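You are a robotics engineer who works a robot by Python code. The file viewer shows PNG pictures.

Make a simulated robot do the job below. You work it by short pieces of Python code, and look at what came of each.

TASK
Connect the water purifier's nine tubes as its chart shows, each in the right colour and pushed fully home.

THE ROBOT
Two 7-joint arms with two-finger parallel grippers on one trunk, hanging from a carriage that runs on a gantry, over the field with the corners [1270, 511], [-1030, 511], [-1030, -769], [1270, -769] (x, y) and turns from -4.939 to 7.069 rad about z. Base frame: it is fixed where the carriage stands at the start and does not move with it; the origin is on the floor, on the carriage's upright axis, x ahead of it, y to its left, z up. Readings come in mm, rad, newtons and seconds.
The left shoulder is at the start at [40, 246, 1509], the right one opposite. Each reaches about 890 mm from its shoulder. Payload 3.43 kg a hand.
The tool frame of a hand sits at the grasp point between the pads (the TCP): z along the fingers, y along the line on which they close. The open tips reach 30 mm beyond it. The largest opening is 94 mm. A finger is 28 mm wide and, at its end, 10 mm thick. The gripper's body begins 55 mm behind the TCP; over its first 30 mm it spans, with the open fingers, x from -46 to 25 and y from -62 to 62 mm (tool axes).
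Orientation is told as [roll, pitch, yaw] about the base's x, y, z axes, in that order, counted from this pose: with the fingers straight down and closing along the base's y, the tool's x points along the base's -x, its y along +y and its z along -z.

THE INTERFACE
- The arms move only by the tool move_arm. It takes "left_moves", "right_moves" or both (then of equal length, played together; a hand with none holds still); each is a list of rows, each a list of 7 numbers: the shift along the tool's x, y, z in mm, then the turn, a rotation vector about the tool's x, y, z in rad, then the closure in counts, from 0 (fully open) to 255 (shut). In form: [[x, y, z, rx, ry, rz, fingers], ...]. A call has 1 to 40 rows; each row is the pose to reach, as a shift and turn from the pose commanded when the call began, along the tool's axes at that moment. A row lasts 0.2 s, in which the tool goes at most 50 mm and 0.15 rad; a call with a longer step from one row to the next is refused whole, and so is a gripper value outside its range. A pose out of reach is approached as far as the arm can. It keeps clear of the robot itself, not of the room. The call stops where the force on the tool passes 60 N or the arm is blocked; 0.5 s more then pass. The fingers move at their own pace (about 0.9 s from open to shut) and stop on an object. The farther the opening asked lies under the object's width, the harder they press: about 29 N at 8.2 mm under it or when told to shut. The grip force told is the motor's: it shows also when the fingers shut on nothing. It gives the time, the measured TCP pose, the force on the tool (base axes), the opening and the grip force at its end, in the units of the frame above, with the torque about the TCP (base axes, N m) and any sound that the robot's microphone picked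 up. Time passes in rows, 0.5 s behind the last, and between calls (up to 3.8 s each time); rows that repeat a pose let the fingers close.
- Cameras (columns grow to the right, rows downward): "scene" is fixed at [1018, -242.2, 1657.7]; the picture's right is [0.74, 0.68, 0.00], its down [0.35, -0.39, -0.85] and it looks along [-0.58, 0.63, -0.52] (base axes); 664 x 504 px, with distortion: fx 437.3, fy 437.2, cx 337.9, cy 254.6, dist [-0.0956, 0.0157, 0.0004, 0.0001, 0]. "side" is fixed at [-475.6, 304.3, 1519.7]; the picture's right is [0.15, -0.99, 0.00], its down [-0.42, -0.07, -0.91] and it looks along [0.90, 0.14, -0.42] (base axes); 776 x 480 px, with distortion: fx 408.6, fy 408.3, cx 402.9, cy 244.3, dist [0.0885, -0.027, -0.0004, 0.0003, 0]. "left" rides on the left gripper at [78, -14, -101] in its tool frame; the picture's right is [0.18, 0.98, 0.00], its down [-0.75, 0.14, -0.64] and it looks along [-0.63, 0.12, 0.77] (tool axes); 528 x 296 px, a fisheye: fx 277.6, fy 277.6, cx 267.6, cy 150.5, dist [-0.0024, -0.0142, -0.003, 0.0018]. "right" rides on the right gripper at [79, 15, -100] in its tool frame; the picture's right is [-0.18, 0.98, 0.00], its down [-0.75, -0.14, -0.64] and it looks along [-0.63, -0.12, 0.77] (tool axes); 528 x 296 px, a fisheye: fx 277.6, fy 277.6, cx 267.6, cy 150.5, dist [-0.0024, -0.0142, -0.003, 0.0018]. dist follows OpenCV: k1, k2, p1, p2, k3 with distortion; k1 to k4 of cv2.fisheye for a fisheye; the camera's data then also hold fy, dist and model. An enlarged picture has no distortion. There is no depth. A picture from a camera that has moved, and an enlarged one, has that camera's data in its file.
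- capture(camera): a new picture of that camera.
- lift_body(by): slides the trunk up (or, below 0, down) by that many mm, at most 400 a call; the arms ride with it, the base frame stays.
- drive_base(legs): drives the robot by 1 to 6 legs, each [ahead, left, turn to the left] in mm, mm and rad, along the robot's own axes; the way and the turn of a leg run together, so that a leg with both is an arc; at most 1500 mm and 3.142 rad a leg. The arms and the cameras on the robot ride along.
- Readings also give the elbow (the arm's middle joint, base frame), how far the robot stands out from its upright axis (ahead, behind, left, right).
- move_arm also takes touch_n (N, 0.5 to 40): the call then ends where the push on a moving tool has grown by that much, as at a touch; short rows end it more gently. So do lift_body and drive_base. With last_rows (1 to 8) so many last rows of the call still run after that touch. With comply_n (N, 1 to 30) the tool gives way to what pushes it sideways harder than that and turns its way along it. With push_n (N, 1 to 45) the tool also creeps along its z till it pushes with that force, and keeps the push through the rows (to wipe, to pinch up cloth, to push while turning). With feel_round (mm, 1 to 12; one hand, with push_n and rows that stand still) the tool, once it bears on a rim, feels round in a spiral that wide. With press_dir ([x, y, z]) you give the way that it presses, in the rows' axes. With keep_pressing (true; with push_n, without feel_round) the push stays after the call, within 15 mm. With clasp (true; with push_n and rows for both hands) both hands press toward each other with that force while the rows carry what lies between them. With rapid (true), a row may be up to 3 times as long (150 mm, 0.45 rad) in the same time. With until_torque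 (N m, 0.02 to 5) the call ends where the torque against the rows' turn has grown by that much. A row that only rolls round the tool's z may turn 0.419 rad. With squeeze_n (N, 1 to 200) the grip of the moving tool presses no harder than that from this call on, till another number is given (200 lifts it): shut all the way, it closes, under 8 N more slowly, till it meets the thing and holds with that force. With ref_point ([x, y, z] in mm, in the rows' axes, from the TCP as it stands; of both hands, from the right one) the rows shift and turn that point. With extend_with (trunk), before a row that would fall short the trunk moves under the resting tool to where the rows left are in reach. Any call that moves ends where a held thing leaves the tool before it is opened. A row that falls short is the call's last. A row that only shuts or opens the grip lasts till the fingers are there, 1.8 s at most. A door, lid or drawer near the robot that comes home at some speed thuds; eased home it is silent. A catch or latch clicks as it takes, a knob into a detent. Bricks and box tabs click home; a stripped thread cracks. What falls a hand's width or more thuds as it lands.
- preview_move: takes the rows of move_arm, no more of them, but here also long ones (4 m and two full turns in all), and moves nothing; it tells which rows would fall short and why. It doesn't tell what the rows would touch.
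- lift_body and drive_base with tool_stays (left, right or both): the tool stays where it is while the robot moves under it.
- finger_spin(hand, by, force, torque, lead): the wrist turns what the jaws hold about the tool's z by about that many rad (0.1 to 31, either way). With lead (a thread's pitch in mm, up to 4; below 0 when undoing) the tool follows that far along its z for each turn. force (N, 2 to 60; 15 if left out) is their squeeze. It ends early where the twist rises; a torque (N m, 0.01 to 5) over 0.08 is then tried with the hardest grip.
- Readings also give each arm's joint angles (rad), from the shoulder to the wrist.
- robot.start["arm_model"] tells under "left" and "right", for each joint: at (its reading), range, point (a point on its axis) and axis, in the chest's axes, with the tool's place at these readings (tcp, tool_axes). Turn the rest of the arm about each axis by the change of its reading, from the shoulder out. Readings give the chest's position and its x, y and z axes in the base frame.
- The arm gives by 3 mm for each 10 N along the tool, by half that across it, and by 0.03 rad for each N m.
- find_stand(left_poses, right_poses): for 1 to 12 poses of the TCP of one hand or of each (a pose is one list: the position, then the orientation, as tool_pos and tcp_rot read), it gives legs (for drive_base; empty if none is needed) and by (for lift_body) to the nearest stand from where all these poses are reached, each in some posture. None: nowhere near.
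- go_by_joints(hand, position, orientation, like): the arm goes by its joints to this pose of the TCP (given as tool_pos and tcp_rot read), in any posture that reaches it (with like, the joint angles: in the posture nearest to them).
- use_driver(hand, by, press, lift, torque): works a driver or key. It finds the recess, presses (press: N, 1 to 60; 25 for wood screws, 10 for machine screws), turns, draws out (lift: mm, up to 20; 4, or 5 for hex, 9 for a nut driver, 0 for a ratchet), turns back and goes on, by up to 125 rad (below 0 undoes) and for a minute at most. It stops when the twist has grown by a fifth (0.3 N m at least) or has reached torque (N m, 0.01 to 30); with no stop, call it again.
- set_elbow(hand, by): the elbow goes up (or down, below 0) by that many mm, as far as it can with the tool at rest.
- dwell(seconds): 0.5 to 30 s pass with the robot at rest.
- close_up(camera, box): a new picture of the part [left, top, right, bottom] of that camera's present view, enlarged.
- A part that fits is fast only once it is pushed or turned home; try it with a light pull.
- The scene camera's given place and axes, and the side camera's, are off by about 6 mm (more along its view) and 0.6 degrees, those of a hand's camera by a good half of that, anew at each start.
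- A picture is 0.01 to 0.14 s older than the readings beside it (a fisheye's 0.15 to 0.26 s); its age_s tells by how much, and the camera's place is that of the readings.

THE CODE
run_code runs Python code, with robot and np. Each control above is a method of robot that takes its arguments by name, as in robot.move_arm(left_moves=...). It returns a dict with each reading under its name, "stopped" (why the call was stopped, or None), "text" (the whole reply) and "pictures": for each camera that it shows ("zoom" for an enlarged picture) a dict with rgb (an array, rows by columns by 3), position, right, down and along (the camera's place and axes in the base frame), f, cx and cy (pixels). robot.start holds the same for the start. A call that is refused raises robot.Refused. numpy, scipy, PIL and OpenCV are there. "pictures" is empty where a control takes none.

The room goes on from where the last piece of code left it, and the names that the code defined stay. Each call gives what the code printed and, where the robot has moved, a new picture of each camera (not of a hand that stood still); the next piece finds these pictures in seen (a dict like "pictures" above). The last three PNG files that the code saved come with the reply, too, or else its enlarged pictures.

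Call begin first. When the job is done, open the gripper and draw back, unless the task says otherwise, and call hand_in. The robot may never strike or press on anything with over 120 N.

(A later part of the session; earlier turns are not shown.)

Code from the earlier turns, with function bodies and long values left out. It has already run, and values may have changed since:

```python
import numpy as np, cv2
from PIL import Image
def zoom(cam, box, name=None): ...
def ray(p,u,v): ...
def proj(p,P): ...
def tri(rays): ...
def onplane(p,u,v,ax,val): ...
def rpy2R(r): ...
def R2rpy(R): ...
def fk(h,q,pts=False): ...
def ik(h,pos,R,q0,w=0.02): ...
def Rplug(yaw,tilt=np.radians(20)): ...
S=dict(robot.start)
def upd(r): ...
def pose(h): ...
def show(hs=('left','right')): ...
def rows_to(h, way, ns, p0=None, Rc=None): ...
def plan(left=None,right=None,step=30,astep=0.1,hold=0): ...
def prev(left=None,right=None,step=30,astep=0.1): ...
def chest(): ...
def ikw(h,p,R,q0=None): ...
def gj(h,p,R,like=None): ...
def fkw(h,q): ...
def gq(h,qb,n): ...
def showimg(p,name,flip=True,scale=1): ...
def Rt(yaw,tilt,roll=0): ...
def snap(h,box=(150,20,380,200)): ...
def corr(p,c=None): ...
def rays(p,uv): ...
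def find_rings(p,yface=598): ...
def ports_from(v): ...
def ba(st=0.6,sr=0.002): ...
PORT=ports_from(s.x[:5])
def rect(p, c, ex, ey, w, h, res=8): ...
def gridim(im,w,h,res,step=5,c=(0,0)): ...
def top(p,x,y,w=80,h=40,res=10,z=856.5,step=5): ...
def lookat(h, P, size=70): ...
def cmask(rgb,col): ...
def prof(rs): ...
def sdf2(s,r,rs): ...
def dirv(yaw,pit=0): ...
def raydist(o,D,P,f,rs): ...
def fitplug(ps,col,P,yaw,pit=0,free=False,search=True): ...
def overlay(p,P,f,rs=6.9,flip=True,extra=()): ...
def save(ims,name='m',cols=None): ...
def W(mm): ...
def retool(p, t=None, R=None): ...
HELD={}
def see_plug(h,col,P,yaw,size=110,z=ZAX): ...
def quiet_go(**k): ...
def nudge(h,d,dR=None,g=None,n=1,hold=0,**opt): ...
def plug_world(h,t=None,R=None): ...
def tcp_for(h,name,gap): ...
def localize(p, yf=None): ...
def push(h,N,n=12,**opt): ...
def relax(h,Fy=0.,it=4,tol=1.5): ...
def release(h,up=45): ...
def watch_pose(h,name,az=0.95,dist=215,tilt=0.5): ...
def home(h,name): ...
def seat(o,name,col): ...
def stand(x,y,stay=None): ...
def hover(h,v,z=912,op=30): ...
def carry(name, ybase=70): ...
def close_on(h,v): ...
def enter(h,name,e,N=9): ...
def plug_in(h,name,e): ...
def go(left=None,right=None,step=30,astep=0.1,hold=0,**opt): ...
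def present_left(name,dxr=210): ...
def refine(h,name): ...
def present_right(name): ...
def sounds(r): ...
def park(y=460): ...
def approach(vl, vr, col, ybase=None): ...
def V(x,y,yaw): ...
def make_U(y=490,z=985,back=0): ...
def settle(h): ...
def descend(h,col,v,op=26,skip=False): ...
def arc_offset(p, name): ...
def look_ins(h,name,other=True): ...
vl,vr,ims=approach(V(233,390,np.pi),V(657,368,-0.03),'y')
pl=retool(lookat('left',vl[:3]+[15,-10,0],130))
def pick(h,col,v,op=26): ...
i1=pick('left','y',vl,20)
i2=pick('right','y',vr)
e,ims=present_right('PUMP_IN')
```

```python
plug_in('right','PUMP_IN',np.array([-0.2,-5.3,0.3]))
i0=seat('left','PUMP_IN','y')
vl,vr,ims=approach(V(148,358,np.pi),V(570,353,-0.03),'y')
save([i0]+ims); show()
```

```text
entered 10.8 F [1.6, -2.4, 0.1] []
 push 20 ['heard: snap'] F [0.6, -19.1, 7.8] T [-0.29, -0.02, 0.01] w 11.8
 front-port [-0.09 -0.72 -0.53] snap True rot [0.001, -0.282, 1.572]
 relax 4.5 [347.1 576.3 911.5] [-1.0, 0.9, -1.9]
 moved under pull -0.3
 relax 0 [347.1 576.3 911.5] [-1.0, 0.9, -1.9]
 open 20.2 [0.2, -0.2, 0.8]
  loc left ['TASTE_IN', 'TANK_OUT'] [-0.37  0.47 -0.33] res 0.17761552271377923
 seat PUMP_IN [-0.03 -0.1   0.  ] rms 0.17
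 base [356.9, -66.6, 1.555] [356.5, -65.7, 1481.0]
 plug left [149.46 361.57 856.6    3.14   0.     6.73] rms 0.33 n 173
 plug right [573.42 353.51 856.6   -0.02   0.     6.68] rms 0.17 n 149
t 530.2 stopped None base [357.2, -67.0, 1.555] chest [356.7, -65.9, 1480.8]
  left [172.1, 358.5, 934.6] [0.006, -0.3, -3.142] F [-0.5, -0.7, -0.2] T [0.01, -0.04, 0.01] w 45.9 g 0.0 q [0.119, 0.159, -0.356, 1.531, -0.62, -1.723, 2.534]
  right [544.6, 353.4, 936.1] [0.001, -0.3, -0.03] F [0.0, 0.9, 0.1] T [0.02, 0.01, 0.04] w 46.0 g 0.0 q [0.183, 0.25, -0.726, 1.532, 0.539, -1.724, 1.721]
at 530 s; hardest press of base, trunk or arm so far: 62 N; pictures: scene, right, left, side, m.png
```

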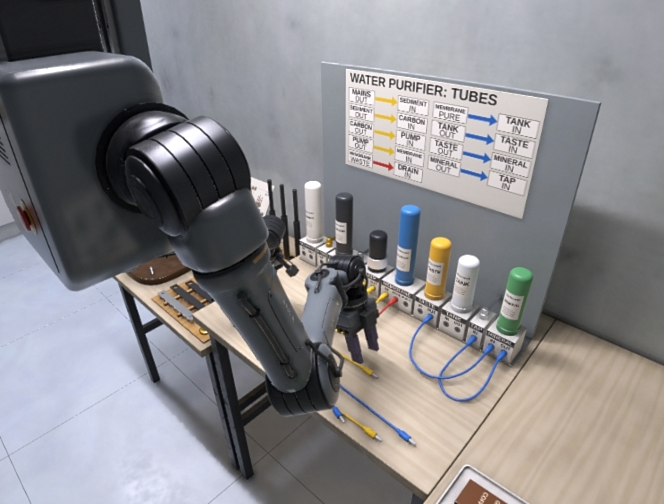

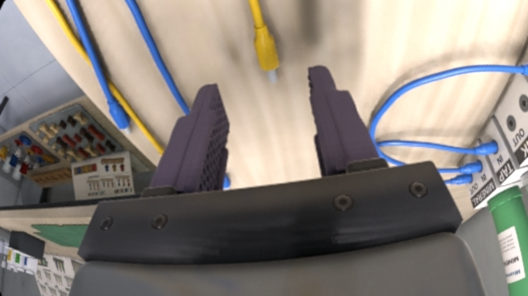

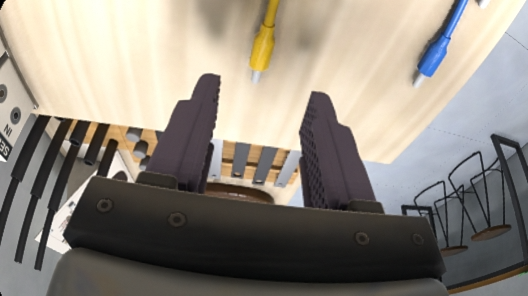

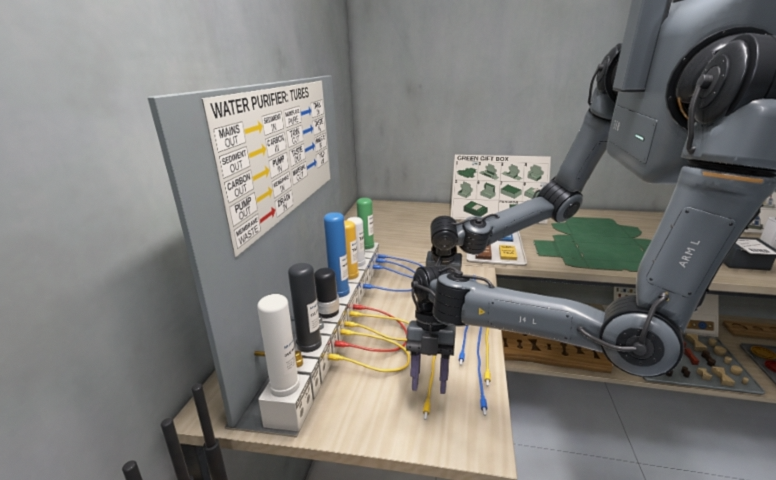

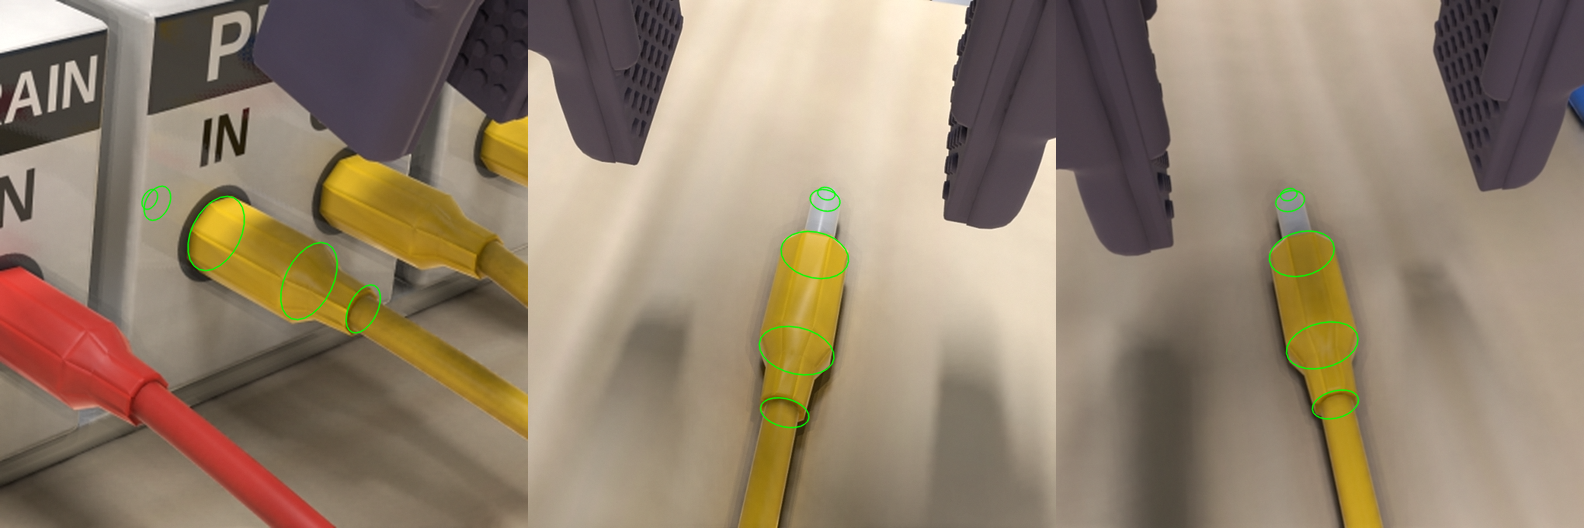

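```python
i1=pick('left','y',vl)
i2=pick('right','y',vr)
make_U()
stand(PORT['SED_OUT'][0]+100,70)
e,ims=present_left('SED_OUT'); save(ims); show()
```

```text
plug left [149.88 362.88 856.6    3.13   0.     6.61] rms 0.19 n 206
 settle left 1 [174.4 363.7 882.6] 3.4
 plug left [151.69 362.43 856.9    3.13   0.     6.72] rms 0.27 n 210
 rel fwd 22.7 lat 1.4 dyaw 0.009
 grip left 12.3 28.9 [-0.3, -0.3, -0.9]
 plug right [575.37 354.32 856.6   -0.02   0.     6.79] rms 0.12 n 205
 settle right 1 [551.4 354.4 883. ] 4.1
 plug right [572.61 353.53 857.3   -0.02   0.     6.64] rms 0.23 n 222
 rel fwd 21.2 lat -0.4 dyaw -0.003
 grip right 12.2 28.6 [-0.2, 0.1, -0.7]
 base [226.6, 73.2, 1.552] [225.2, 73.2, 1481.6]
!! off left [-0.5  -3.2  -0.07] 0.003
  loc left ['MAINS'] [-2.24  0.93  0.52] res 0.12025225329210798
 tip-port [-2.59 -8.29  0.4 ]
  loc left ['MAINS'] [-1.61  0.06 -0.52] res 0.09546779926722593
 tip-port [ 1.49 -8.31 -1.15]
  arc other (array([-0.12, -0.28]), 120)
t 559.7 stopped None base [226.3, 73.5, 1.552] chest [225.0, 73.4, 1481.8]
  left [123.9, 551.0, 911.2] [-0.002, -0.301, 1.568] F [0.2, 0.6, -0.1] T [0.01, -0.02, 0.02] w 12.3 g 29.2 q [0.41, 0.368, -0.871, 1.403, -0.726, -1.082, 1.562]
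  right [329.8, 526.9, 955.7] [0.0, -0.302, 1.718] F [0.1, 0.2, -0.4] T [0.01, 0.01, -0.03] w 12.2 g 29.0 q [0.042, 0.131, -0.447, 1.66, -0.222, -1.344, 0.524]
at 560 s; hardest press of base, trunk or arm so far: 62 N; pictures: scene, right, left, side, m.png
```

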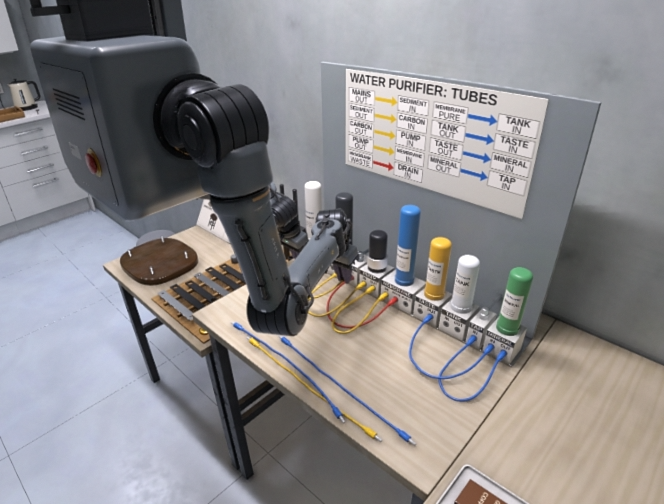

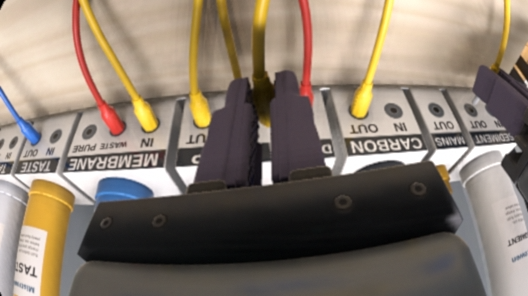

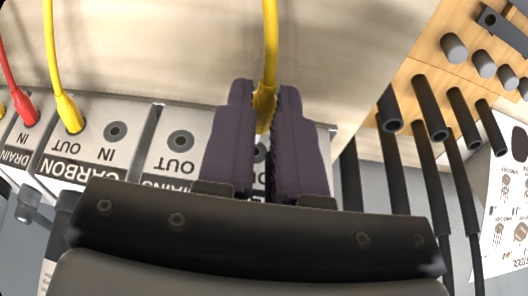

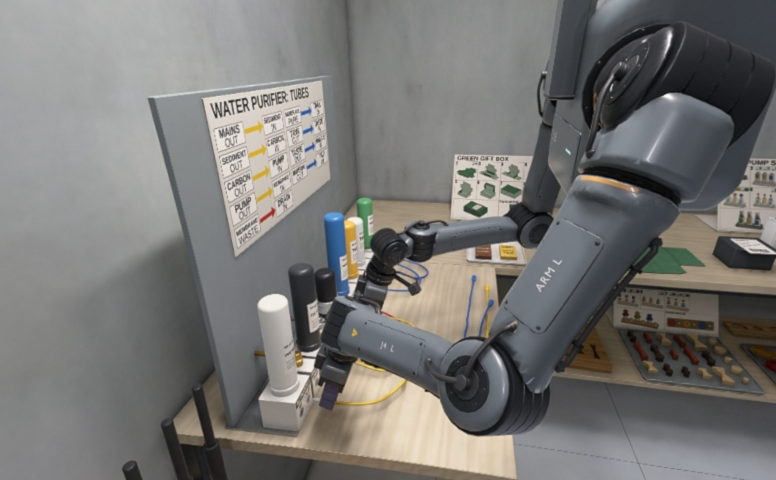

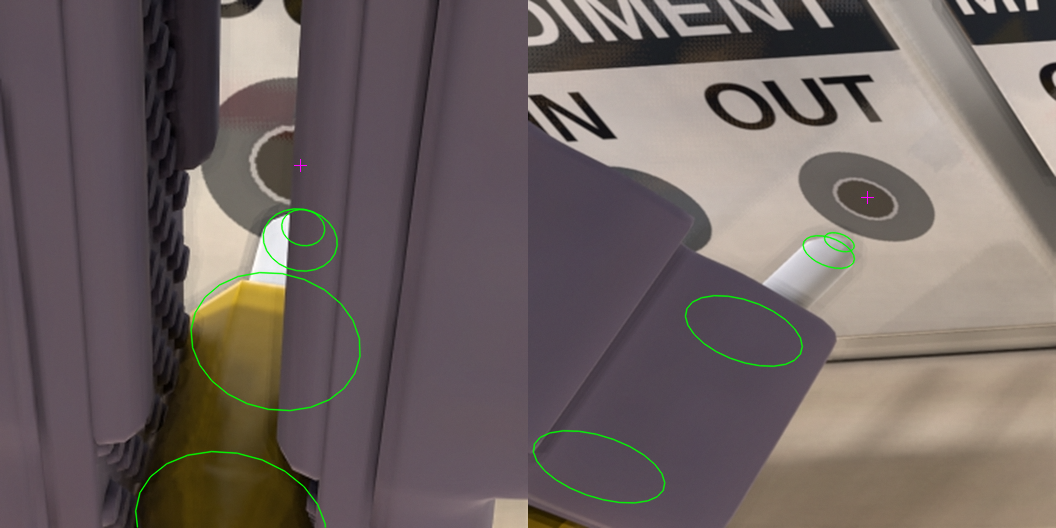

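```python
nudge('left',[-1.2,3,0.9],n=2,hold=3)
e,ims0=look_ins('left','SED_OUT')
plug_in('left','SED_OUT',e*[0.7,1,0.7])
e,ims=present_right('CARB_IN')
save(ims0+ims,cols=2); show()
```

```text
loc left ['MAINS'] [-0.93  0.32  0.13] res 0.04994652604923999
 tip-port [ 0.06 -4.55 -0.4 ]
  arc other (array([-0.54,  0.03]), 111)
 entered 10.5 F [-0.9, -3.1, 0.1] []
 push 20 ['heard: snap'] F [-1.6, -19.6, 9.3] T [-0.29, 0.08, 0.15] w 12.3
 front-port [ 0.24 -0.71  0.54] snap True rot [0.004, -0.285, 1.564]
 relax 4.5 [121.1 575.6 912.6] [0.5, 2.8, -4.9]
 moved under pull -0.3
 relax 0 [121.1 575.6 912.6] [-0.6, 0.5, -0.2]
 open 20.3 [-0.5, 0.4, 0.1]
!! off left [ 2.9  1.5 -1.2] 0.001
 base [130.7, 75.6, 1.552] [131.8, 72.9, 1481.2]
  loc right ['MAINS'] [-0.3  -0.53 -0.67] res 0.05296569021322739
 tip-port [-2.12 -8.39  0.08]
  loc right ['MAINS'] [-1.44 -0.04  0.44] res 0.08483933727006843
 tip-port [-0.17 -6.5  -0.51]
  arc other (array([ 1.77, -0.54]), 113)
t 588.6 stopped None base [130.6, 75.6, 1.552] chest [131.6, 72.9, 1481.2]
  left [73.0, 463.2, 982.1] [0.001, -0.503, 0.623] F [0.3, 0.2, 0.3] T [0.01, 0.01, -0.02] w 94.0 g 0.0 q [0.284, 0.599, -0.873, 1.864, -0.822, -0.794, 0.929]
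  right [218.3, 553.6, 911.3] [0.002, -0.296, 1.576] F [0.4, 0.8, 0.2] T [-0.01, -0.02, 0.03] w 12.2 g 28.7 q [0.161, 0.108, -0.583, 1.419, -0.065, -1.243, 0.628]
at 589 s; hardest press of base, trunk or arm so far: 62 N; pictures: scene, right, left, side, m.png
```

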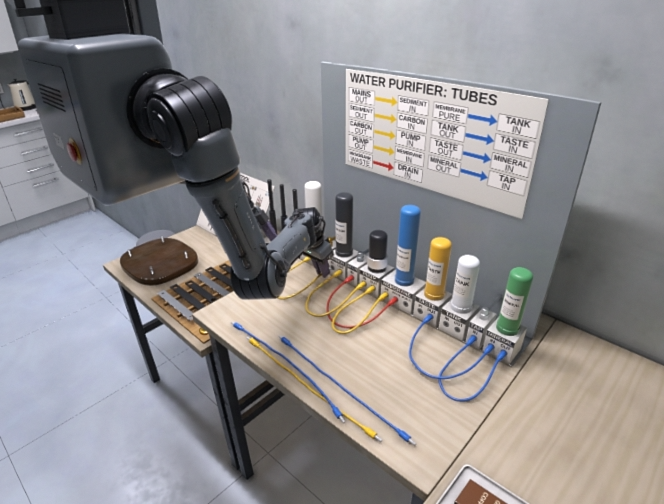

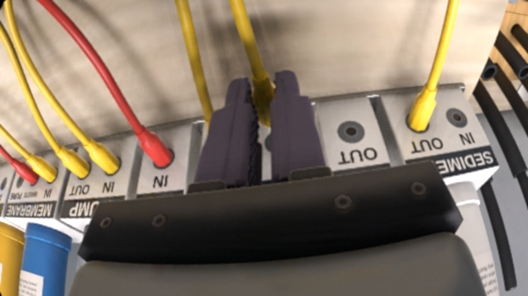

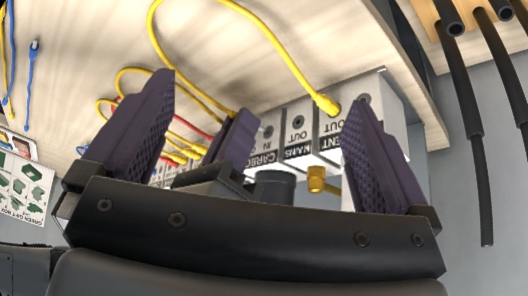

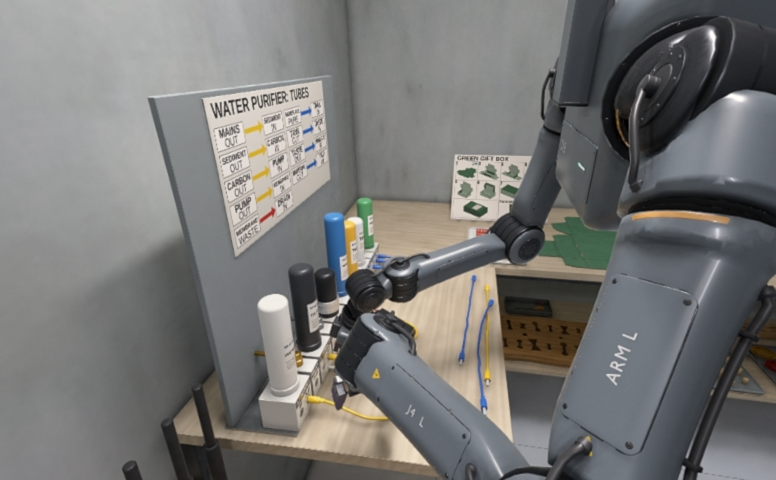

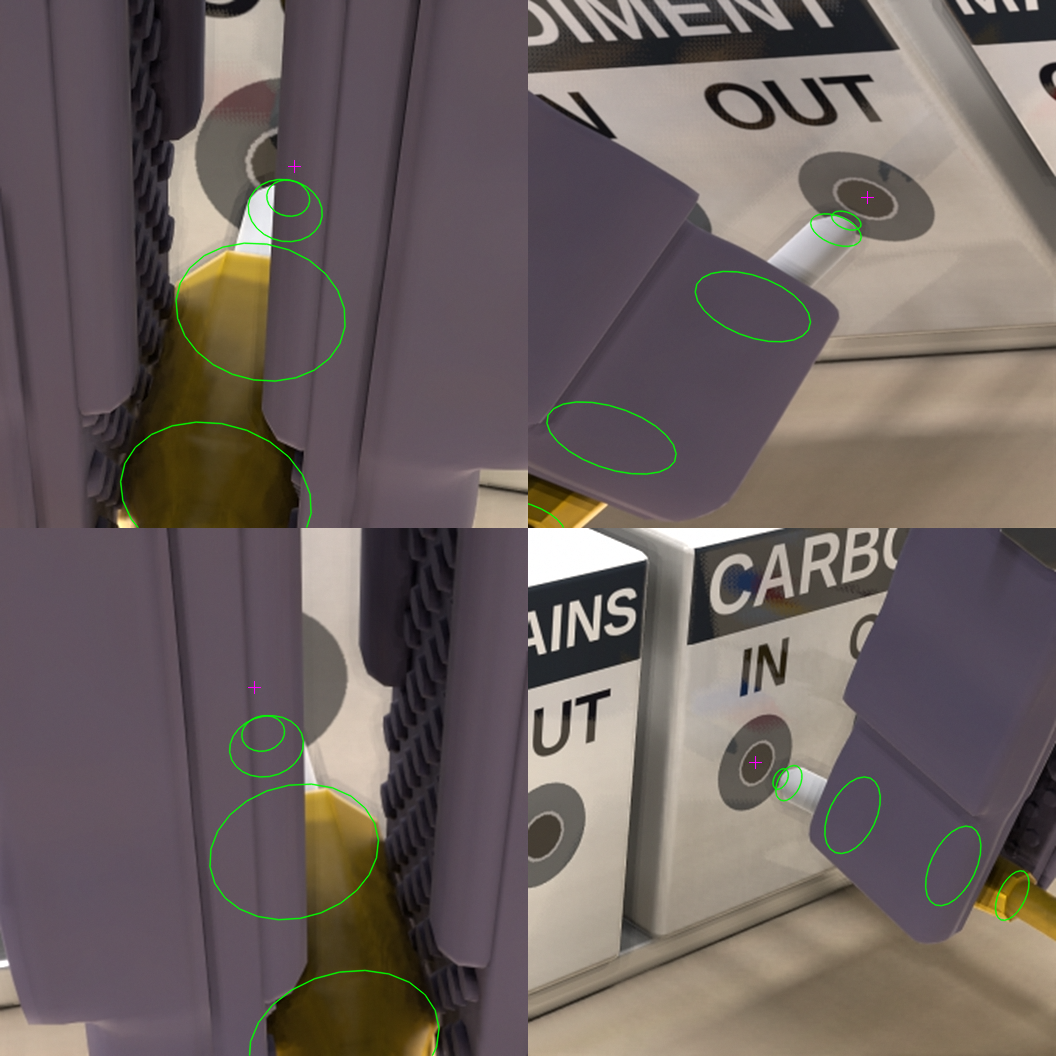

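```python
plug_in('right','CARB_IN',np.array([0,-7,-0.3]))
i0=seat('left','CARB_IN','y')
vl,vr,ims=approach(V(321,294,np.pi),V(745,263,-0.05),'b')
save([i0]+ims); show()
```

```text
entered 8.0 F [-0.8, -3.0, 3.0] []
 push 20 ['heard: snap'] F [0.1, -18.3, 8.9] T [-0.23, 0.0, -0.05] w 12.2
 front-port [ 1.33  0.3  -0.08] snap True rot [0.001, -0.28, 1.579]
 relax 4.5 [218.1 576.  911.1] [-1.4, 3.8, -2.4]
 moved under pull -1.5
 relax 0 [218.1 576.  911.2] [-1.0, -0.6, 0.6]
 open 20.4 [0.1, -0.3, 0.3]
  loc left ['MAINS'] [-2.2   1.61 -0.41] res 0.21887907933580664
 seat CARB_IN [ 0.18 -0.02  0.  ] rms 0.19
 base [524.5, -154.7, 1.541] [525.6, -156.0, 1482.5]
 plug left [319.07 295.23 856.6    3.07   0.     6.32] rms 0.32 n 151
 plug right [744.47 263.2  856.6   -0.09   0.     6.41] rms 0.32 n 155
t 616.3 stopped None base [524.9, -154.9, 1.541] chest [525.6, -156.8, 1482.8]
  left [342.3, 295.0, 935.0] [0.002, -0.298, 3.141] F [0.6, -0.1, 0.7] T [0.02, 0.0, -0.01] w 45.7 g 0.0 q [0.173, 0.204, -0.518, 1.489, 0.026, -1.688, 2.049]
  right [719.9, 265.7, 934.1] [0.001, -0.301, -0.049] F [0.1, -1.2, -0.2] T [0.01, -0.01, 0.03] w 46.2 g 0.0 q [0.192, 0.237, -0.723, 1.504, 0.546, -1.71, 1.712]
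at 616 s; hardest press of base, trunk or arm so far: 62 N; pictures: scene, right, left, side, m.png
```

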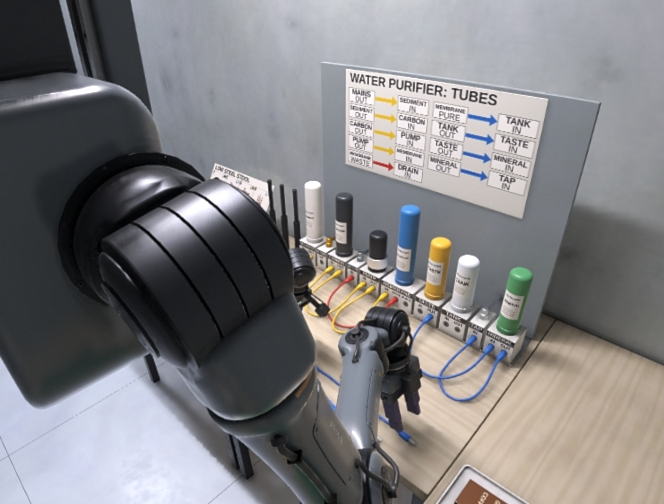

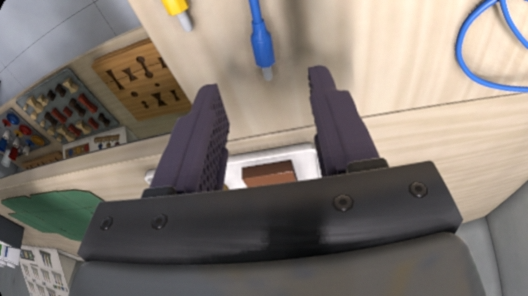

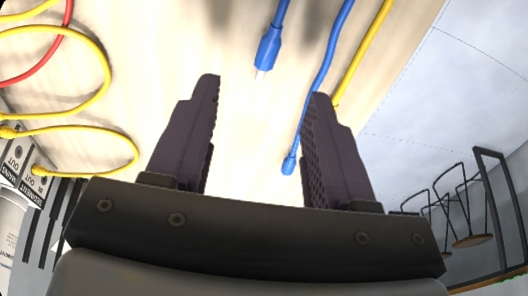

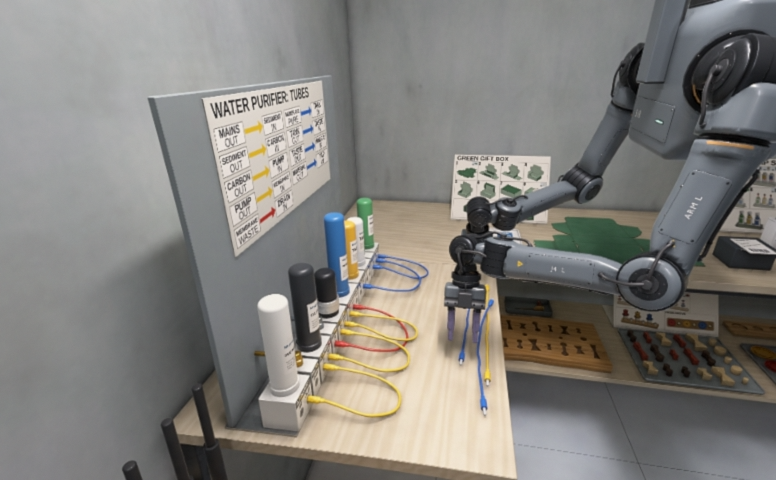

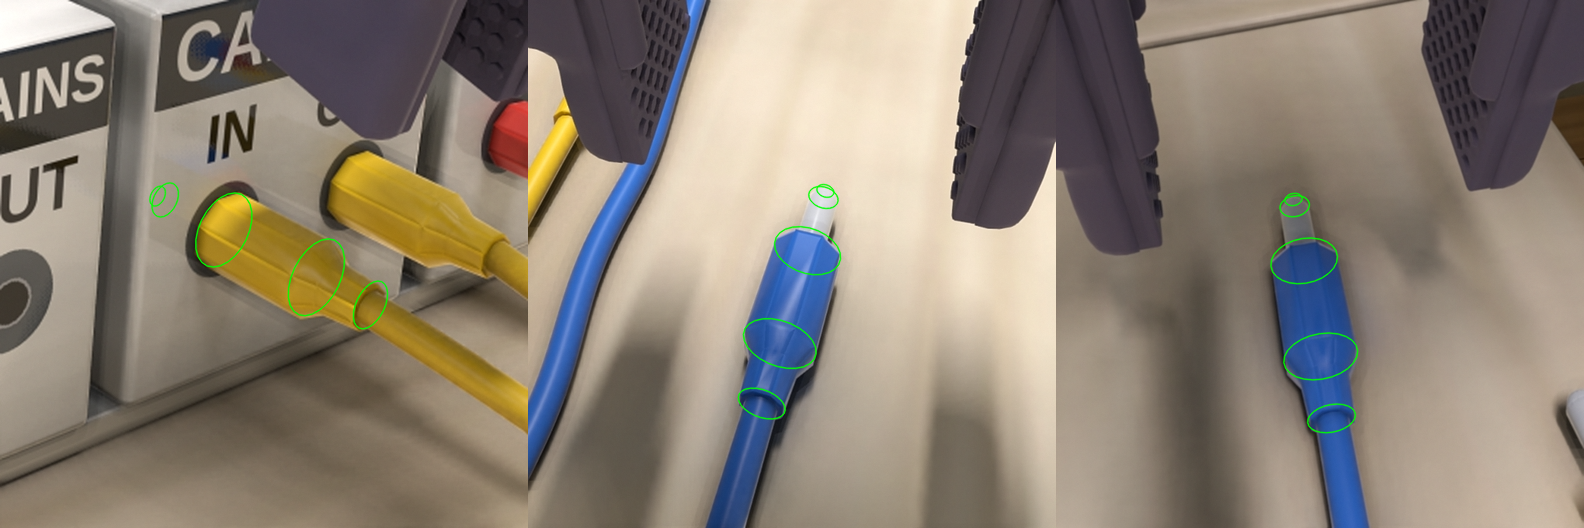

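```python
def stand(x,y,stay=None):
    c,C=chest(); d=C.T@np.array([x-c[0],y-c[1],0]); hd=np.arctan2(C[1,0],C[0,0])
    turn=0.0 if (stay or abs(np.pi/2-hd)<0.012) else float(np.pi/2-hd)
    kw={'tool_stays':stay} if stay else {}
    if np.hypot(d[0],d[1])<12 and turn==0: return
    r=upd(robot.drive_base(legs=[[float(d[0]),float(d[1]),turn]],**kw))
    if r['stopped']: raise RuntimeError(r['stopped'])
    print(' base',S['robot x, y, heading'],S['chest position'])
i1=pick('left','b',vl,24)
i2=pick('right','b',vr)
make_U()
stand(PORT['TASTE_IN'][0]+100,65); show()
e,ims=present_left('TASTE_IN'); save(ims); show()
```

```text
plug left [321.39 294.76 856.6    3.07   0.     6.37] rms 0.28 n 203
 plug left [321.45 294.69 856.6    3.07   0.     6.19] rms 0.35 n 216
 settle left 1 [346.8 292.4 882.8] 3.3
 plug left [321.42 294.13 857.1    3.07   0.     6.24] rms 0.39 n 226
 rel fwd 25.4 lat 0.1 dyaw 0.000
 grip left 12.2 28.6 [-0.9, -0.7, -0.2]
 plug right [743.46 262.53 856.6   -0.09   0.     6.24] rms 0.34 n 204
 settle right 1 [718.4 266.2 883.7] 3.2
 plug right [743.49 262.49 858.    -0.09   0.     6.  ] rms 0.41 n 217
 rel fwd 25.3 lat -1.4 dyaw 0.001
 grip right 12.2 28.7 [0.3, -0.4, 0.2]
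 base [641.6, 75.5, 1.572] [642.8, 75.2, 1481.8]
t 641.9 stopped None base [641.6, 75.5, 1.572] chest [642.8, 75.2, 1481.8]
  left [527.0, 507.0, 984.3] [-0.001, -0.303, 1.602] F [-0.2, -0.9, -0.4] T [0.01, -0.01, 0.05] w 12.2 g 29.0 q [0.038, 0.216, -0.449, 1.794, -0.559, -1.447, 1.072]
  right [742.2, 514.0, 985.3] [0.001, -0.297, 1.601] F [-0.1, -0.2, -0.1] T [-0.01, 0.01, 0.01] w 12.2 g 28.9 q [0.014, 0.168, -0.492, 1.789, -0.134, -1.454, 0.625]
  no rings
  arc (array([-0.98, -0.07]), 40)
 tip-port [ 1.43 -7.05  1.72]
  no rings
  arc (array([-1.55,  0.28]), 39)
 tip-port [-0.2  -6.65 -0.62]
  arc other (array([-0.85,  0.56]), 120)
t 645.6 stopped None base [641.7, 75.8, 1.572] chest [643.0, 75.5, 1481.8]
  left [544.5, 552.9, 911.4] [0.002, -0.303, 1.575] F [-0.2, 0.3, 0.7] T [0.0, -0.02, 0.03] w 12.2 g 29.2 q [0.234, 0.234, -0.656, 1.428, -0.403, -1.203, 1.054]
  right [756.3, 526.3, 955.3] [-0.001, -0.299, 1.723] F [-0.2, -0.3, -0.7] T [0.0, -0.03, 0.0] w 12.2 g 28.9 q [0.005, 0.145, -0.407, 1.691, -0.23, -1.344, 0.515]
at 646 s; hardest press of base, trunk or arm so far: 62 N; pictures: scene, right, left, side, m.png
```

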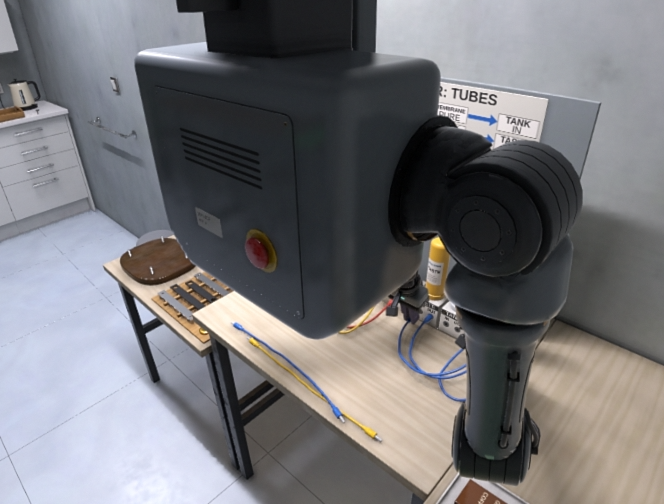

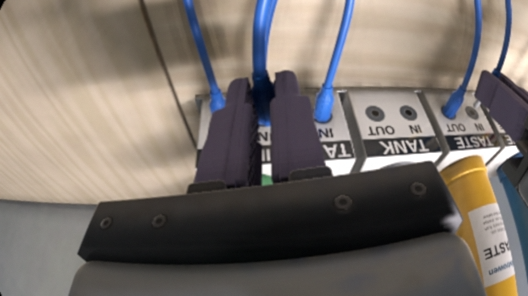

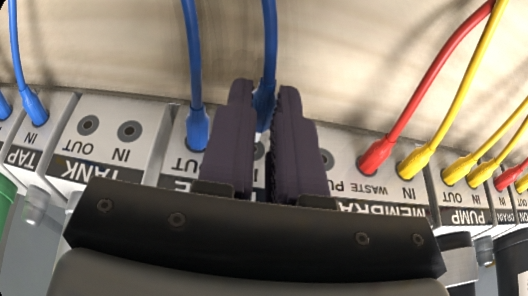

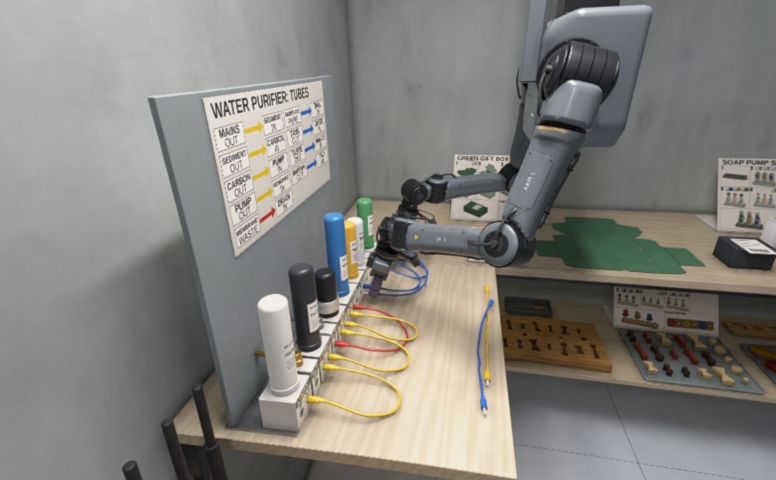

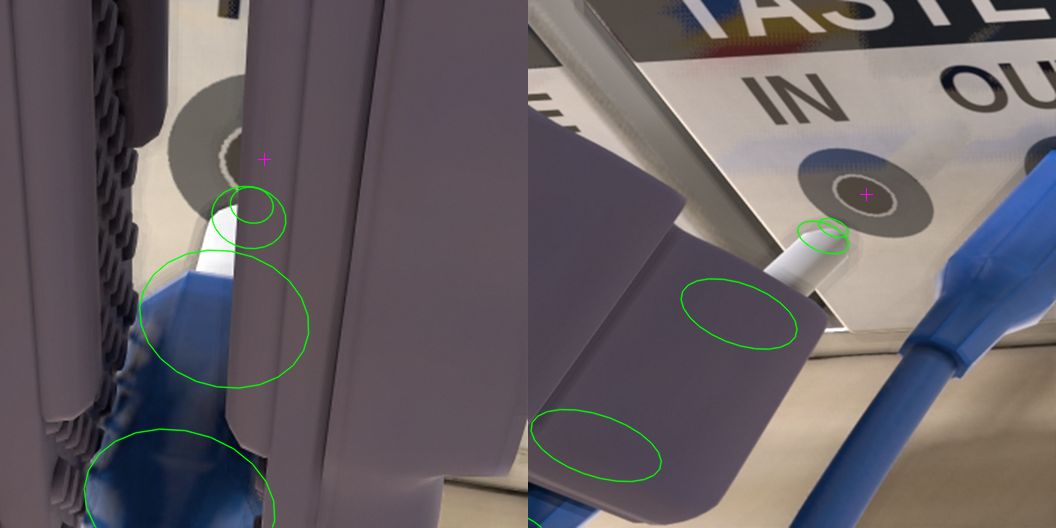

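```python
HELD['left']['fwd']-=1.2; HELD['left']['dz']-=1.0
nudge('left',[0.3,3,1.6],n=2,hold=3)
e,ims0=look_ins('left','TASTE_IN')
plug_in('left','TASTE_IN',e*[0.6,1,0.6])
e,ims=present_right('TANK_OUT')
save(ims0+ims,cols=2); show()
```

```text
no rings
  arc (array([-1.03, -0.65]), 44)
 tip-port [ 0.78 -4.94  0.  ]
  arc other (array([-0.78,  0.57]), 106)
 entered 8.2 F [-1.0, -2.8, 1.5] []
 push 20 ['heard: snap'] F [-2.2, -19.5, 9.2] T [-0.32, 0.02, 0.03] w 12.2
 front-port [-0.76 -0.18 -0.17] snap True rot [0.007, -0.284, 1.568]
 relax 4.5 [545.3 577.7 912.6] [-1.3, 3.6, -2.4]
 moved under pull -0.1
 relax 0 [545.2 577.7 912.6] [-0.6, -0.2, 0.4]
 open 20.3 [-0.1, 0.2, -0.3]
 base [576.8, 73.7, 1.575] [576.5, 75.5, 1482.3]
  no rings
  arc (array([-1.22, -0.81]), 41)
 tip-port [-0.71 -6.54  0.82]
  no rings
  arc (array([-1.37, -1.06]), 41)
 tip-port [-0.51 -6.64  0.97]
  arc other (array([ 1.51, -1.39]), 111)
t 673.8 stopped None base [576.6, 73.7, 1.575] chest [576.1, 75.5, 1482.3]
  left [519.8, 462.0, 981.5] [0.001, -0.501, 0.615] F [0.2, 0.7, 0.5] T [-0.01, 0.0, 0.02] w 93.9 g 0.0 q [-0.01, 0.283, -0.421, 1.831, -0.967, -0.993, 0.538]
  right [660.0, 553.5, 911.9] [0.005, -0.302, 1.569] F [0.5, -0.1, 0.1] T [-0.03, 0.01, 0.02] w 12.2 g 28.9 q [0.143, 0.119, -0.565, 1.438, -0.056, -1.239, 0.634]
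at 674 s; hardest press of base, trunk or arm so far: 62 N; pictures: scene, right, left, side, m.png
```

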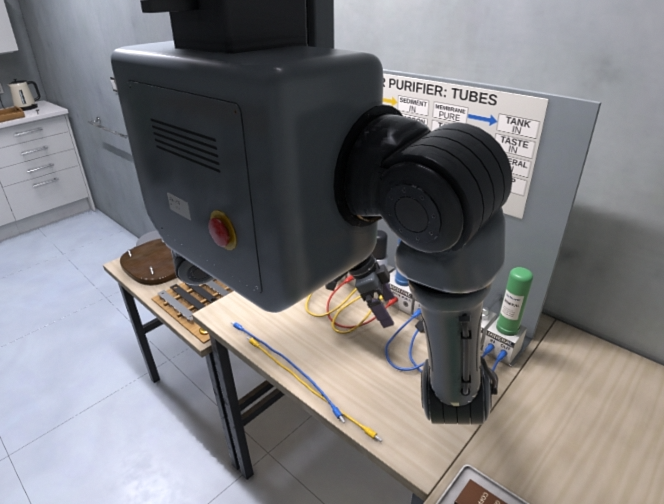

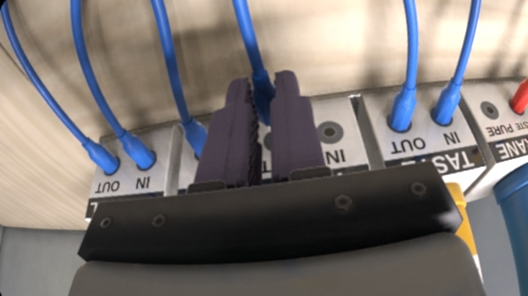

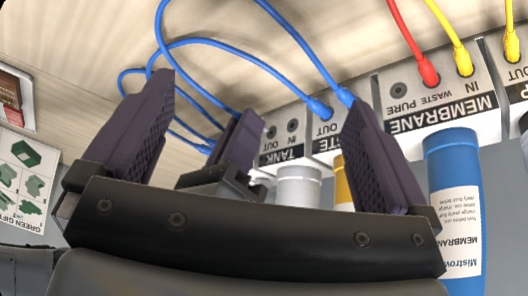

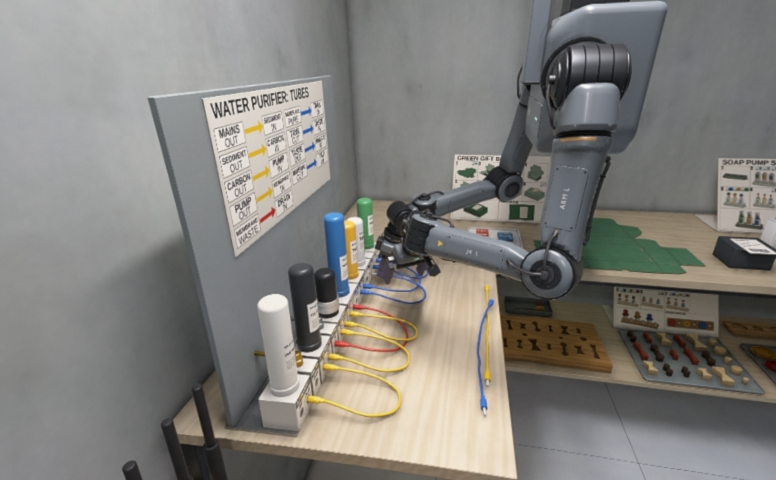

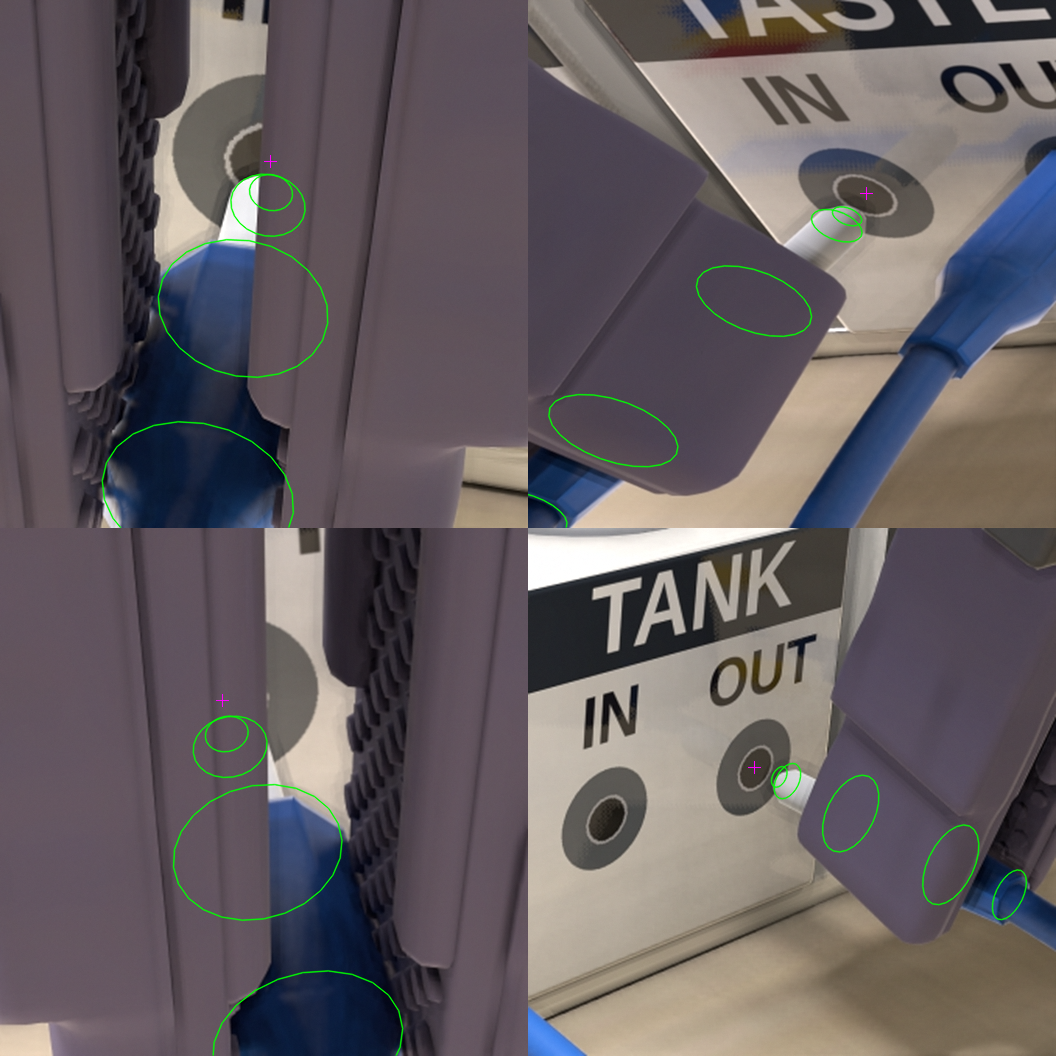

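```python
plug_in('right','TANK_OUT',np.array([-0.1,-7.4,0.2]))
i0=seat('left','TANK_OUT','b')
vl,vr,ims=approach(V(178,241,np.pi),V(595,212,-0.25),'b')
pr=retool(lookat('right',vr[:3]+[-15,0,0],140))
Image.fromarray(top(pr,vr[0]-20,vr[1]+5,110,80,6,z=854)).save('t.png')
save([i0]+ims); show()
```

```text
entered 9.0 F [-1.4, -3.2, 3.5] []
 push 20 ['heard: snap'] F [-0.3, -20.2, 12.0] T [-0.3, -0.01, -0.06] w 12.2
 front-port [-0.    0.13 -1.13] snap True rot [-0.005, -0.286, 1.575]
 relax 4.5 [662.2 577.3 910.9] [-0.8, 4.8, -3.6]
 moved under pull -0.2
 relax 0 [662.2 577.3 911. ] [-1.1, 2.2, -1.2]
 open 19.9 [-0.9, -0.3, -0.2]
  loc left ['TANK_IN'] [-0.75  1.02  0.5 ] res 0.09993399476155673
 seat TANK_OUT [0.52 0.53 0.  ] rms 0.23
 base [384.7, -198.0, 1.579] [385.0, -194.1, 1482.2]
 plug left [179.69 243.59 856.6    3.21   0.     6.33] rms 0.30 n 161
 plug right [600.45 209.68 856.6   -0.29   0.     6.46] rms 0.35 n 146
t 699.2 stopped None base [384.6, -198.1, 1.579] chest [385.0, -194.2, 1482.2]
  left [201.7, 239.4, 934.0] [0.006, -0.298, 3.143] F [-0.1, -0.1, -0.3] T [-0.01, 0.02, -0.03] w 46.3 g 0.1 q [0.164, 0.209, -0.574, 1.51, 0.075, -1.695, 2.025]
  right [570.8, 216.6, 936.3] [-0.003, -0.296, -0.249] F [-0.1, 0.0, 0.6] T [0.01, 0.01, -0.01] w 46.0 g 0.0 q [0.175, 0.243, -0.709, 1.52, 0.614, -1.777, 1.862]
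at 699 s; hardest press of base, trunk or arm so far: 62 N; pictures: scene, right, left, side, t.png, m.png
```

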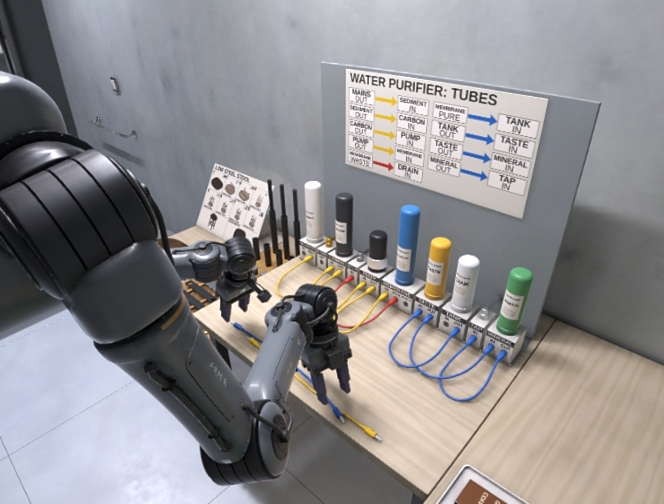

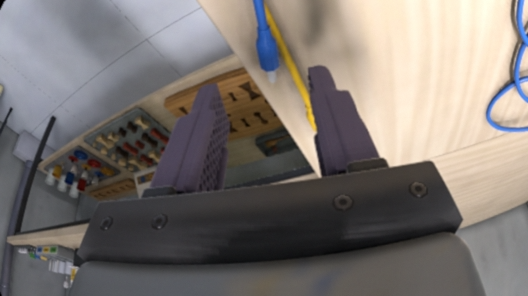

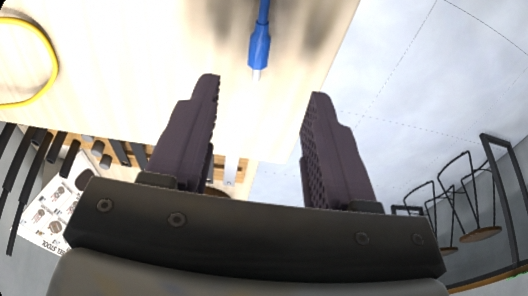

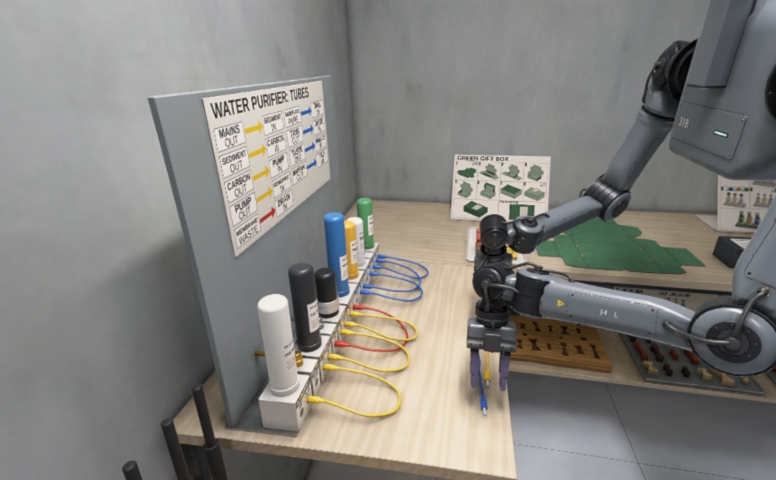

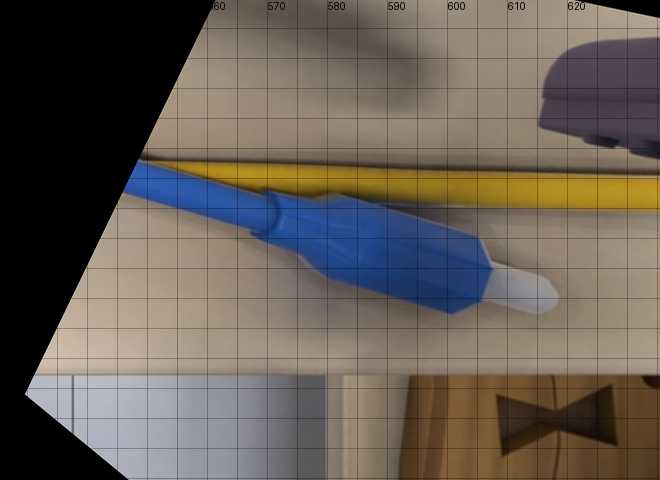

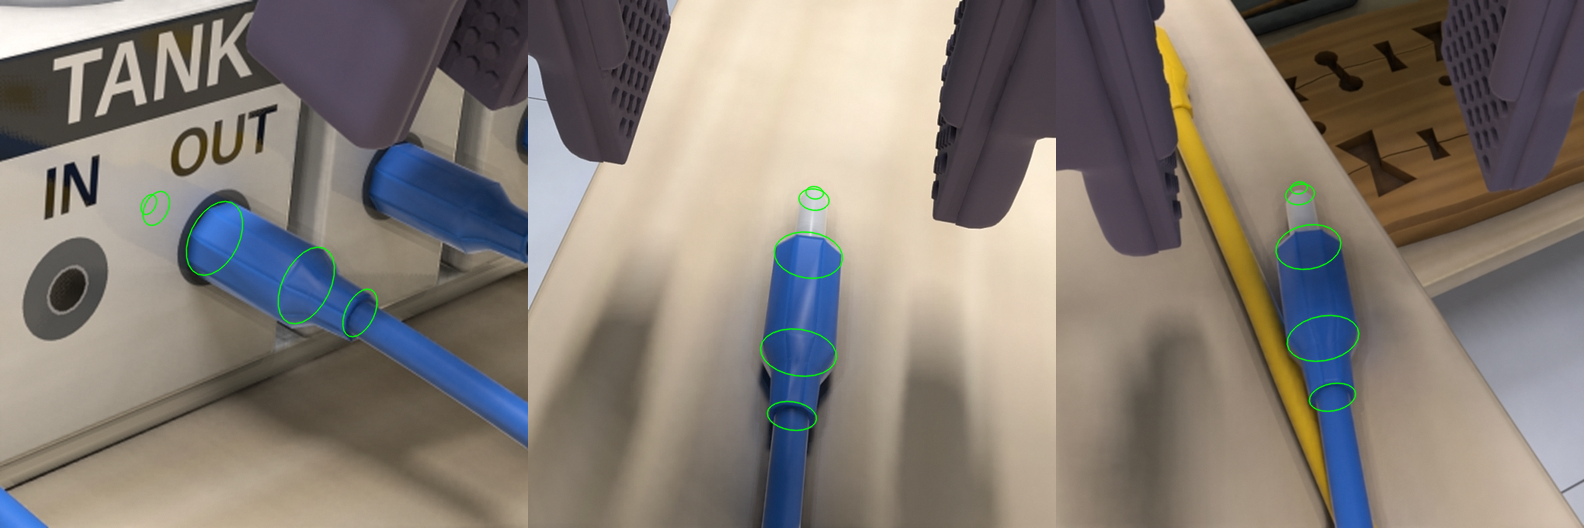

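```python
i1=pick('left','b',vl)
b1=retool(lookat('right',vr[:3]-dirv(vr[3])*10,100))
c=vr[:3]-dirv(vr[3])*11; Rv=Rplug(vr[3],0.03)
go(right=((c[0],c[1],905),Rv,W(34)),step=10,hold=3)
b2=retool(lookat('right',vr[:3]-dirv(vr[3])*10,100))
v5,e,n=fitplug([b2,b1],'b',vr[:3],vr[3],free=True); print(v5,e,n)
print(fitplug([b2],'b',[vr[0],vr[1],858],vr[3]))
save([i1,overlay(b1,v5[:3],dirv(*v5[3:5])),overlay(b2,v5[:3],dirv(*v5[3:5]))]); show()
```

```text
plug left [180.88 243.68 856.6    3.21   0.     6.27] rms 0.30 n 206
 settle left 1 [206.7 245.5 883.2] 3.2
 plug left [180.65 244.2  857.5    3.21   0.     6.17] rms 0.42 n 229
 rel fwd 26.1 lat -0.6 dyaw -0.000
 grip left 12.3 28.8 [-0.5, -0.5, -0.2]
[602.03 209.29 853.14  -0.28   0.1    6.75] 0.42014620371443434 438
(array([598.16, 211.32, 858.  ,  -0.28,   0.  ,   6.39]), 0.3392800442257712, 266)
t 709.5 stopped None base [384.6, -198.1, 1.579] chest [385.0, -194.3, 1482.2]
  left [203.2, 246.3, 883.1] [-0.003, -0.299, -3.07] F [1.0, -0.2, 0.4] T [0.0, 0.0, 0.04] w 12.3 g 28.6 q [0.199, 0.161, -0.592, 1.306, 0.119, -1.557, 2.063]
  right [590.6, 214.2, 903.4] [0.0, -0.031, -0.293] F [-0.2, 0.0, 1.3] T [-0.02, 0.0, 0.05] w 34.4 g 0.1 q [-0.028, 0.014, -0.234, 1.55, 0.543, -1.531, 1.562]
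at 710 s; hardest press of base, trunk or arm so far: 62 N; pictures: scene, right, left, side, m.png
```

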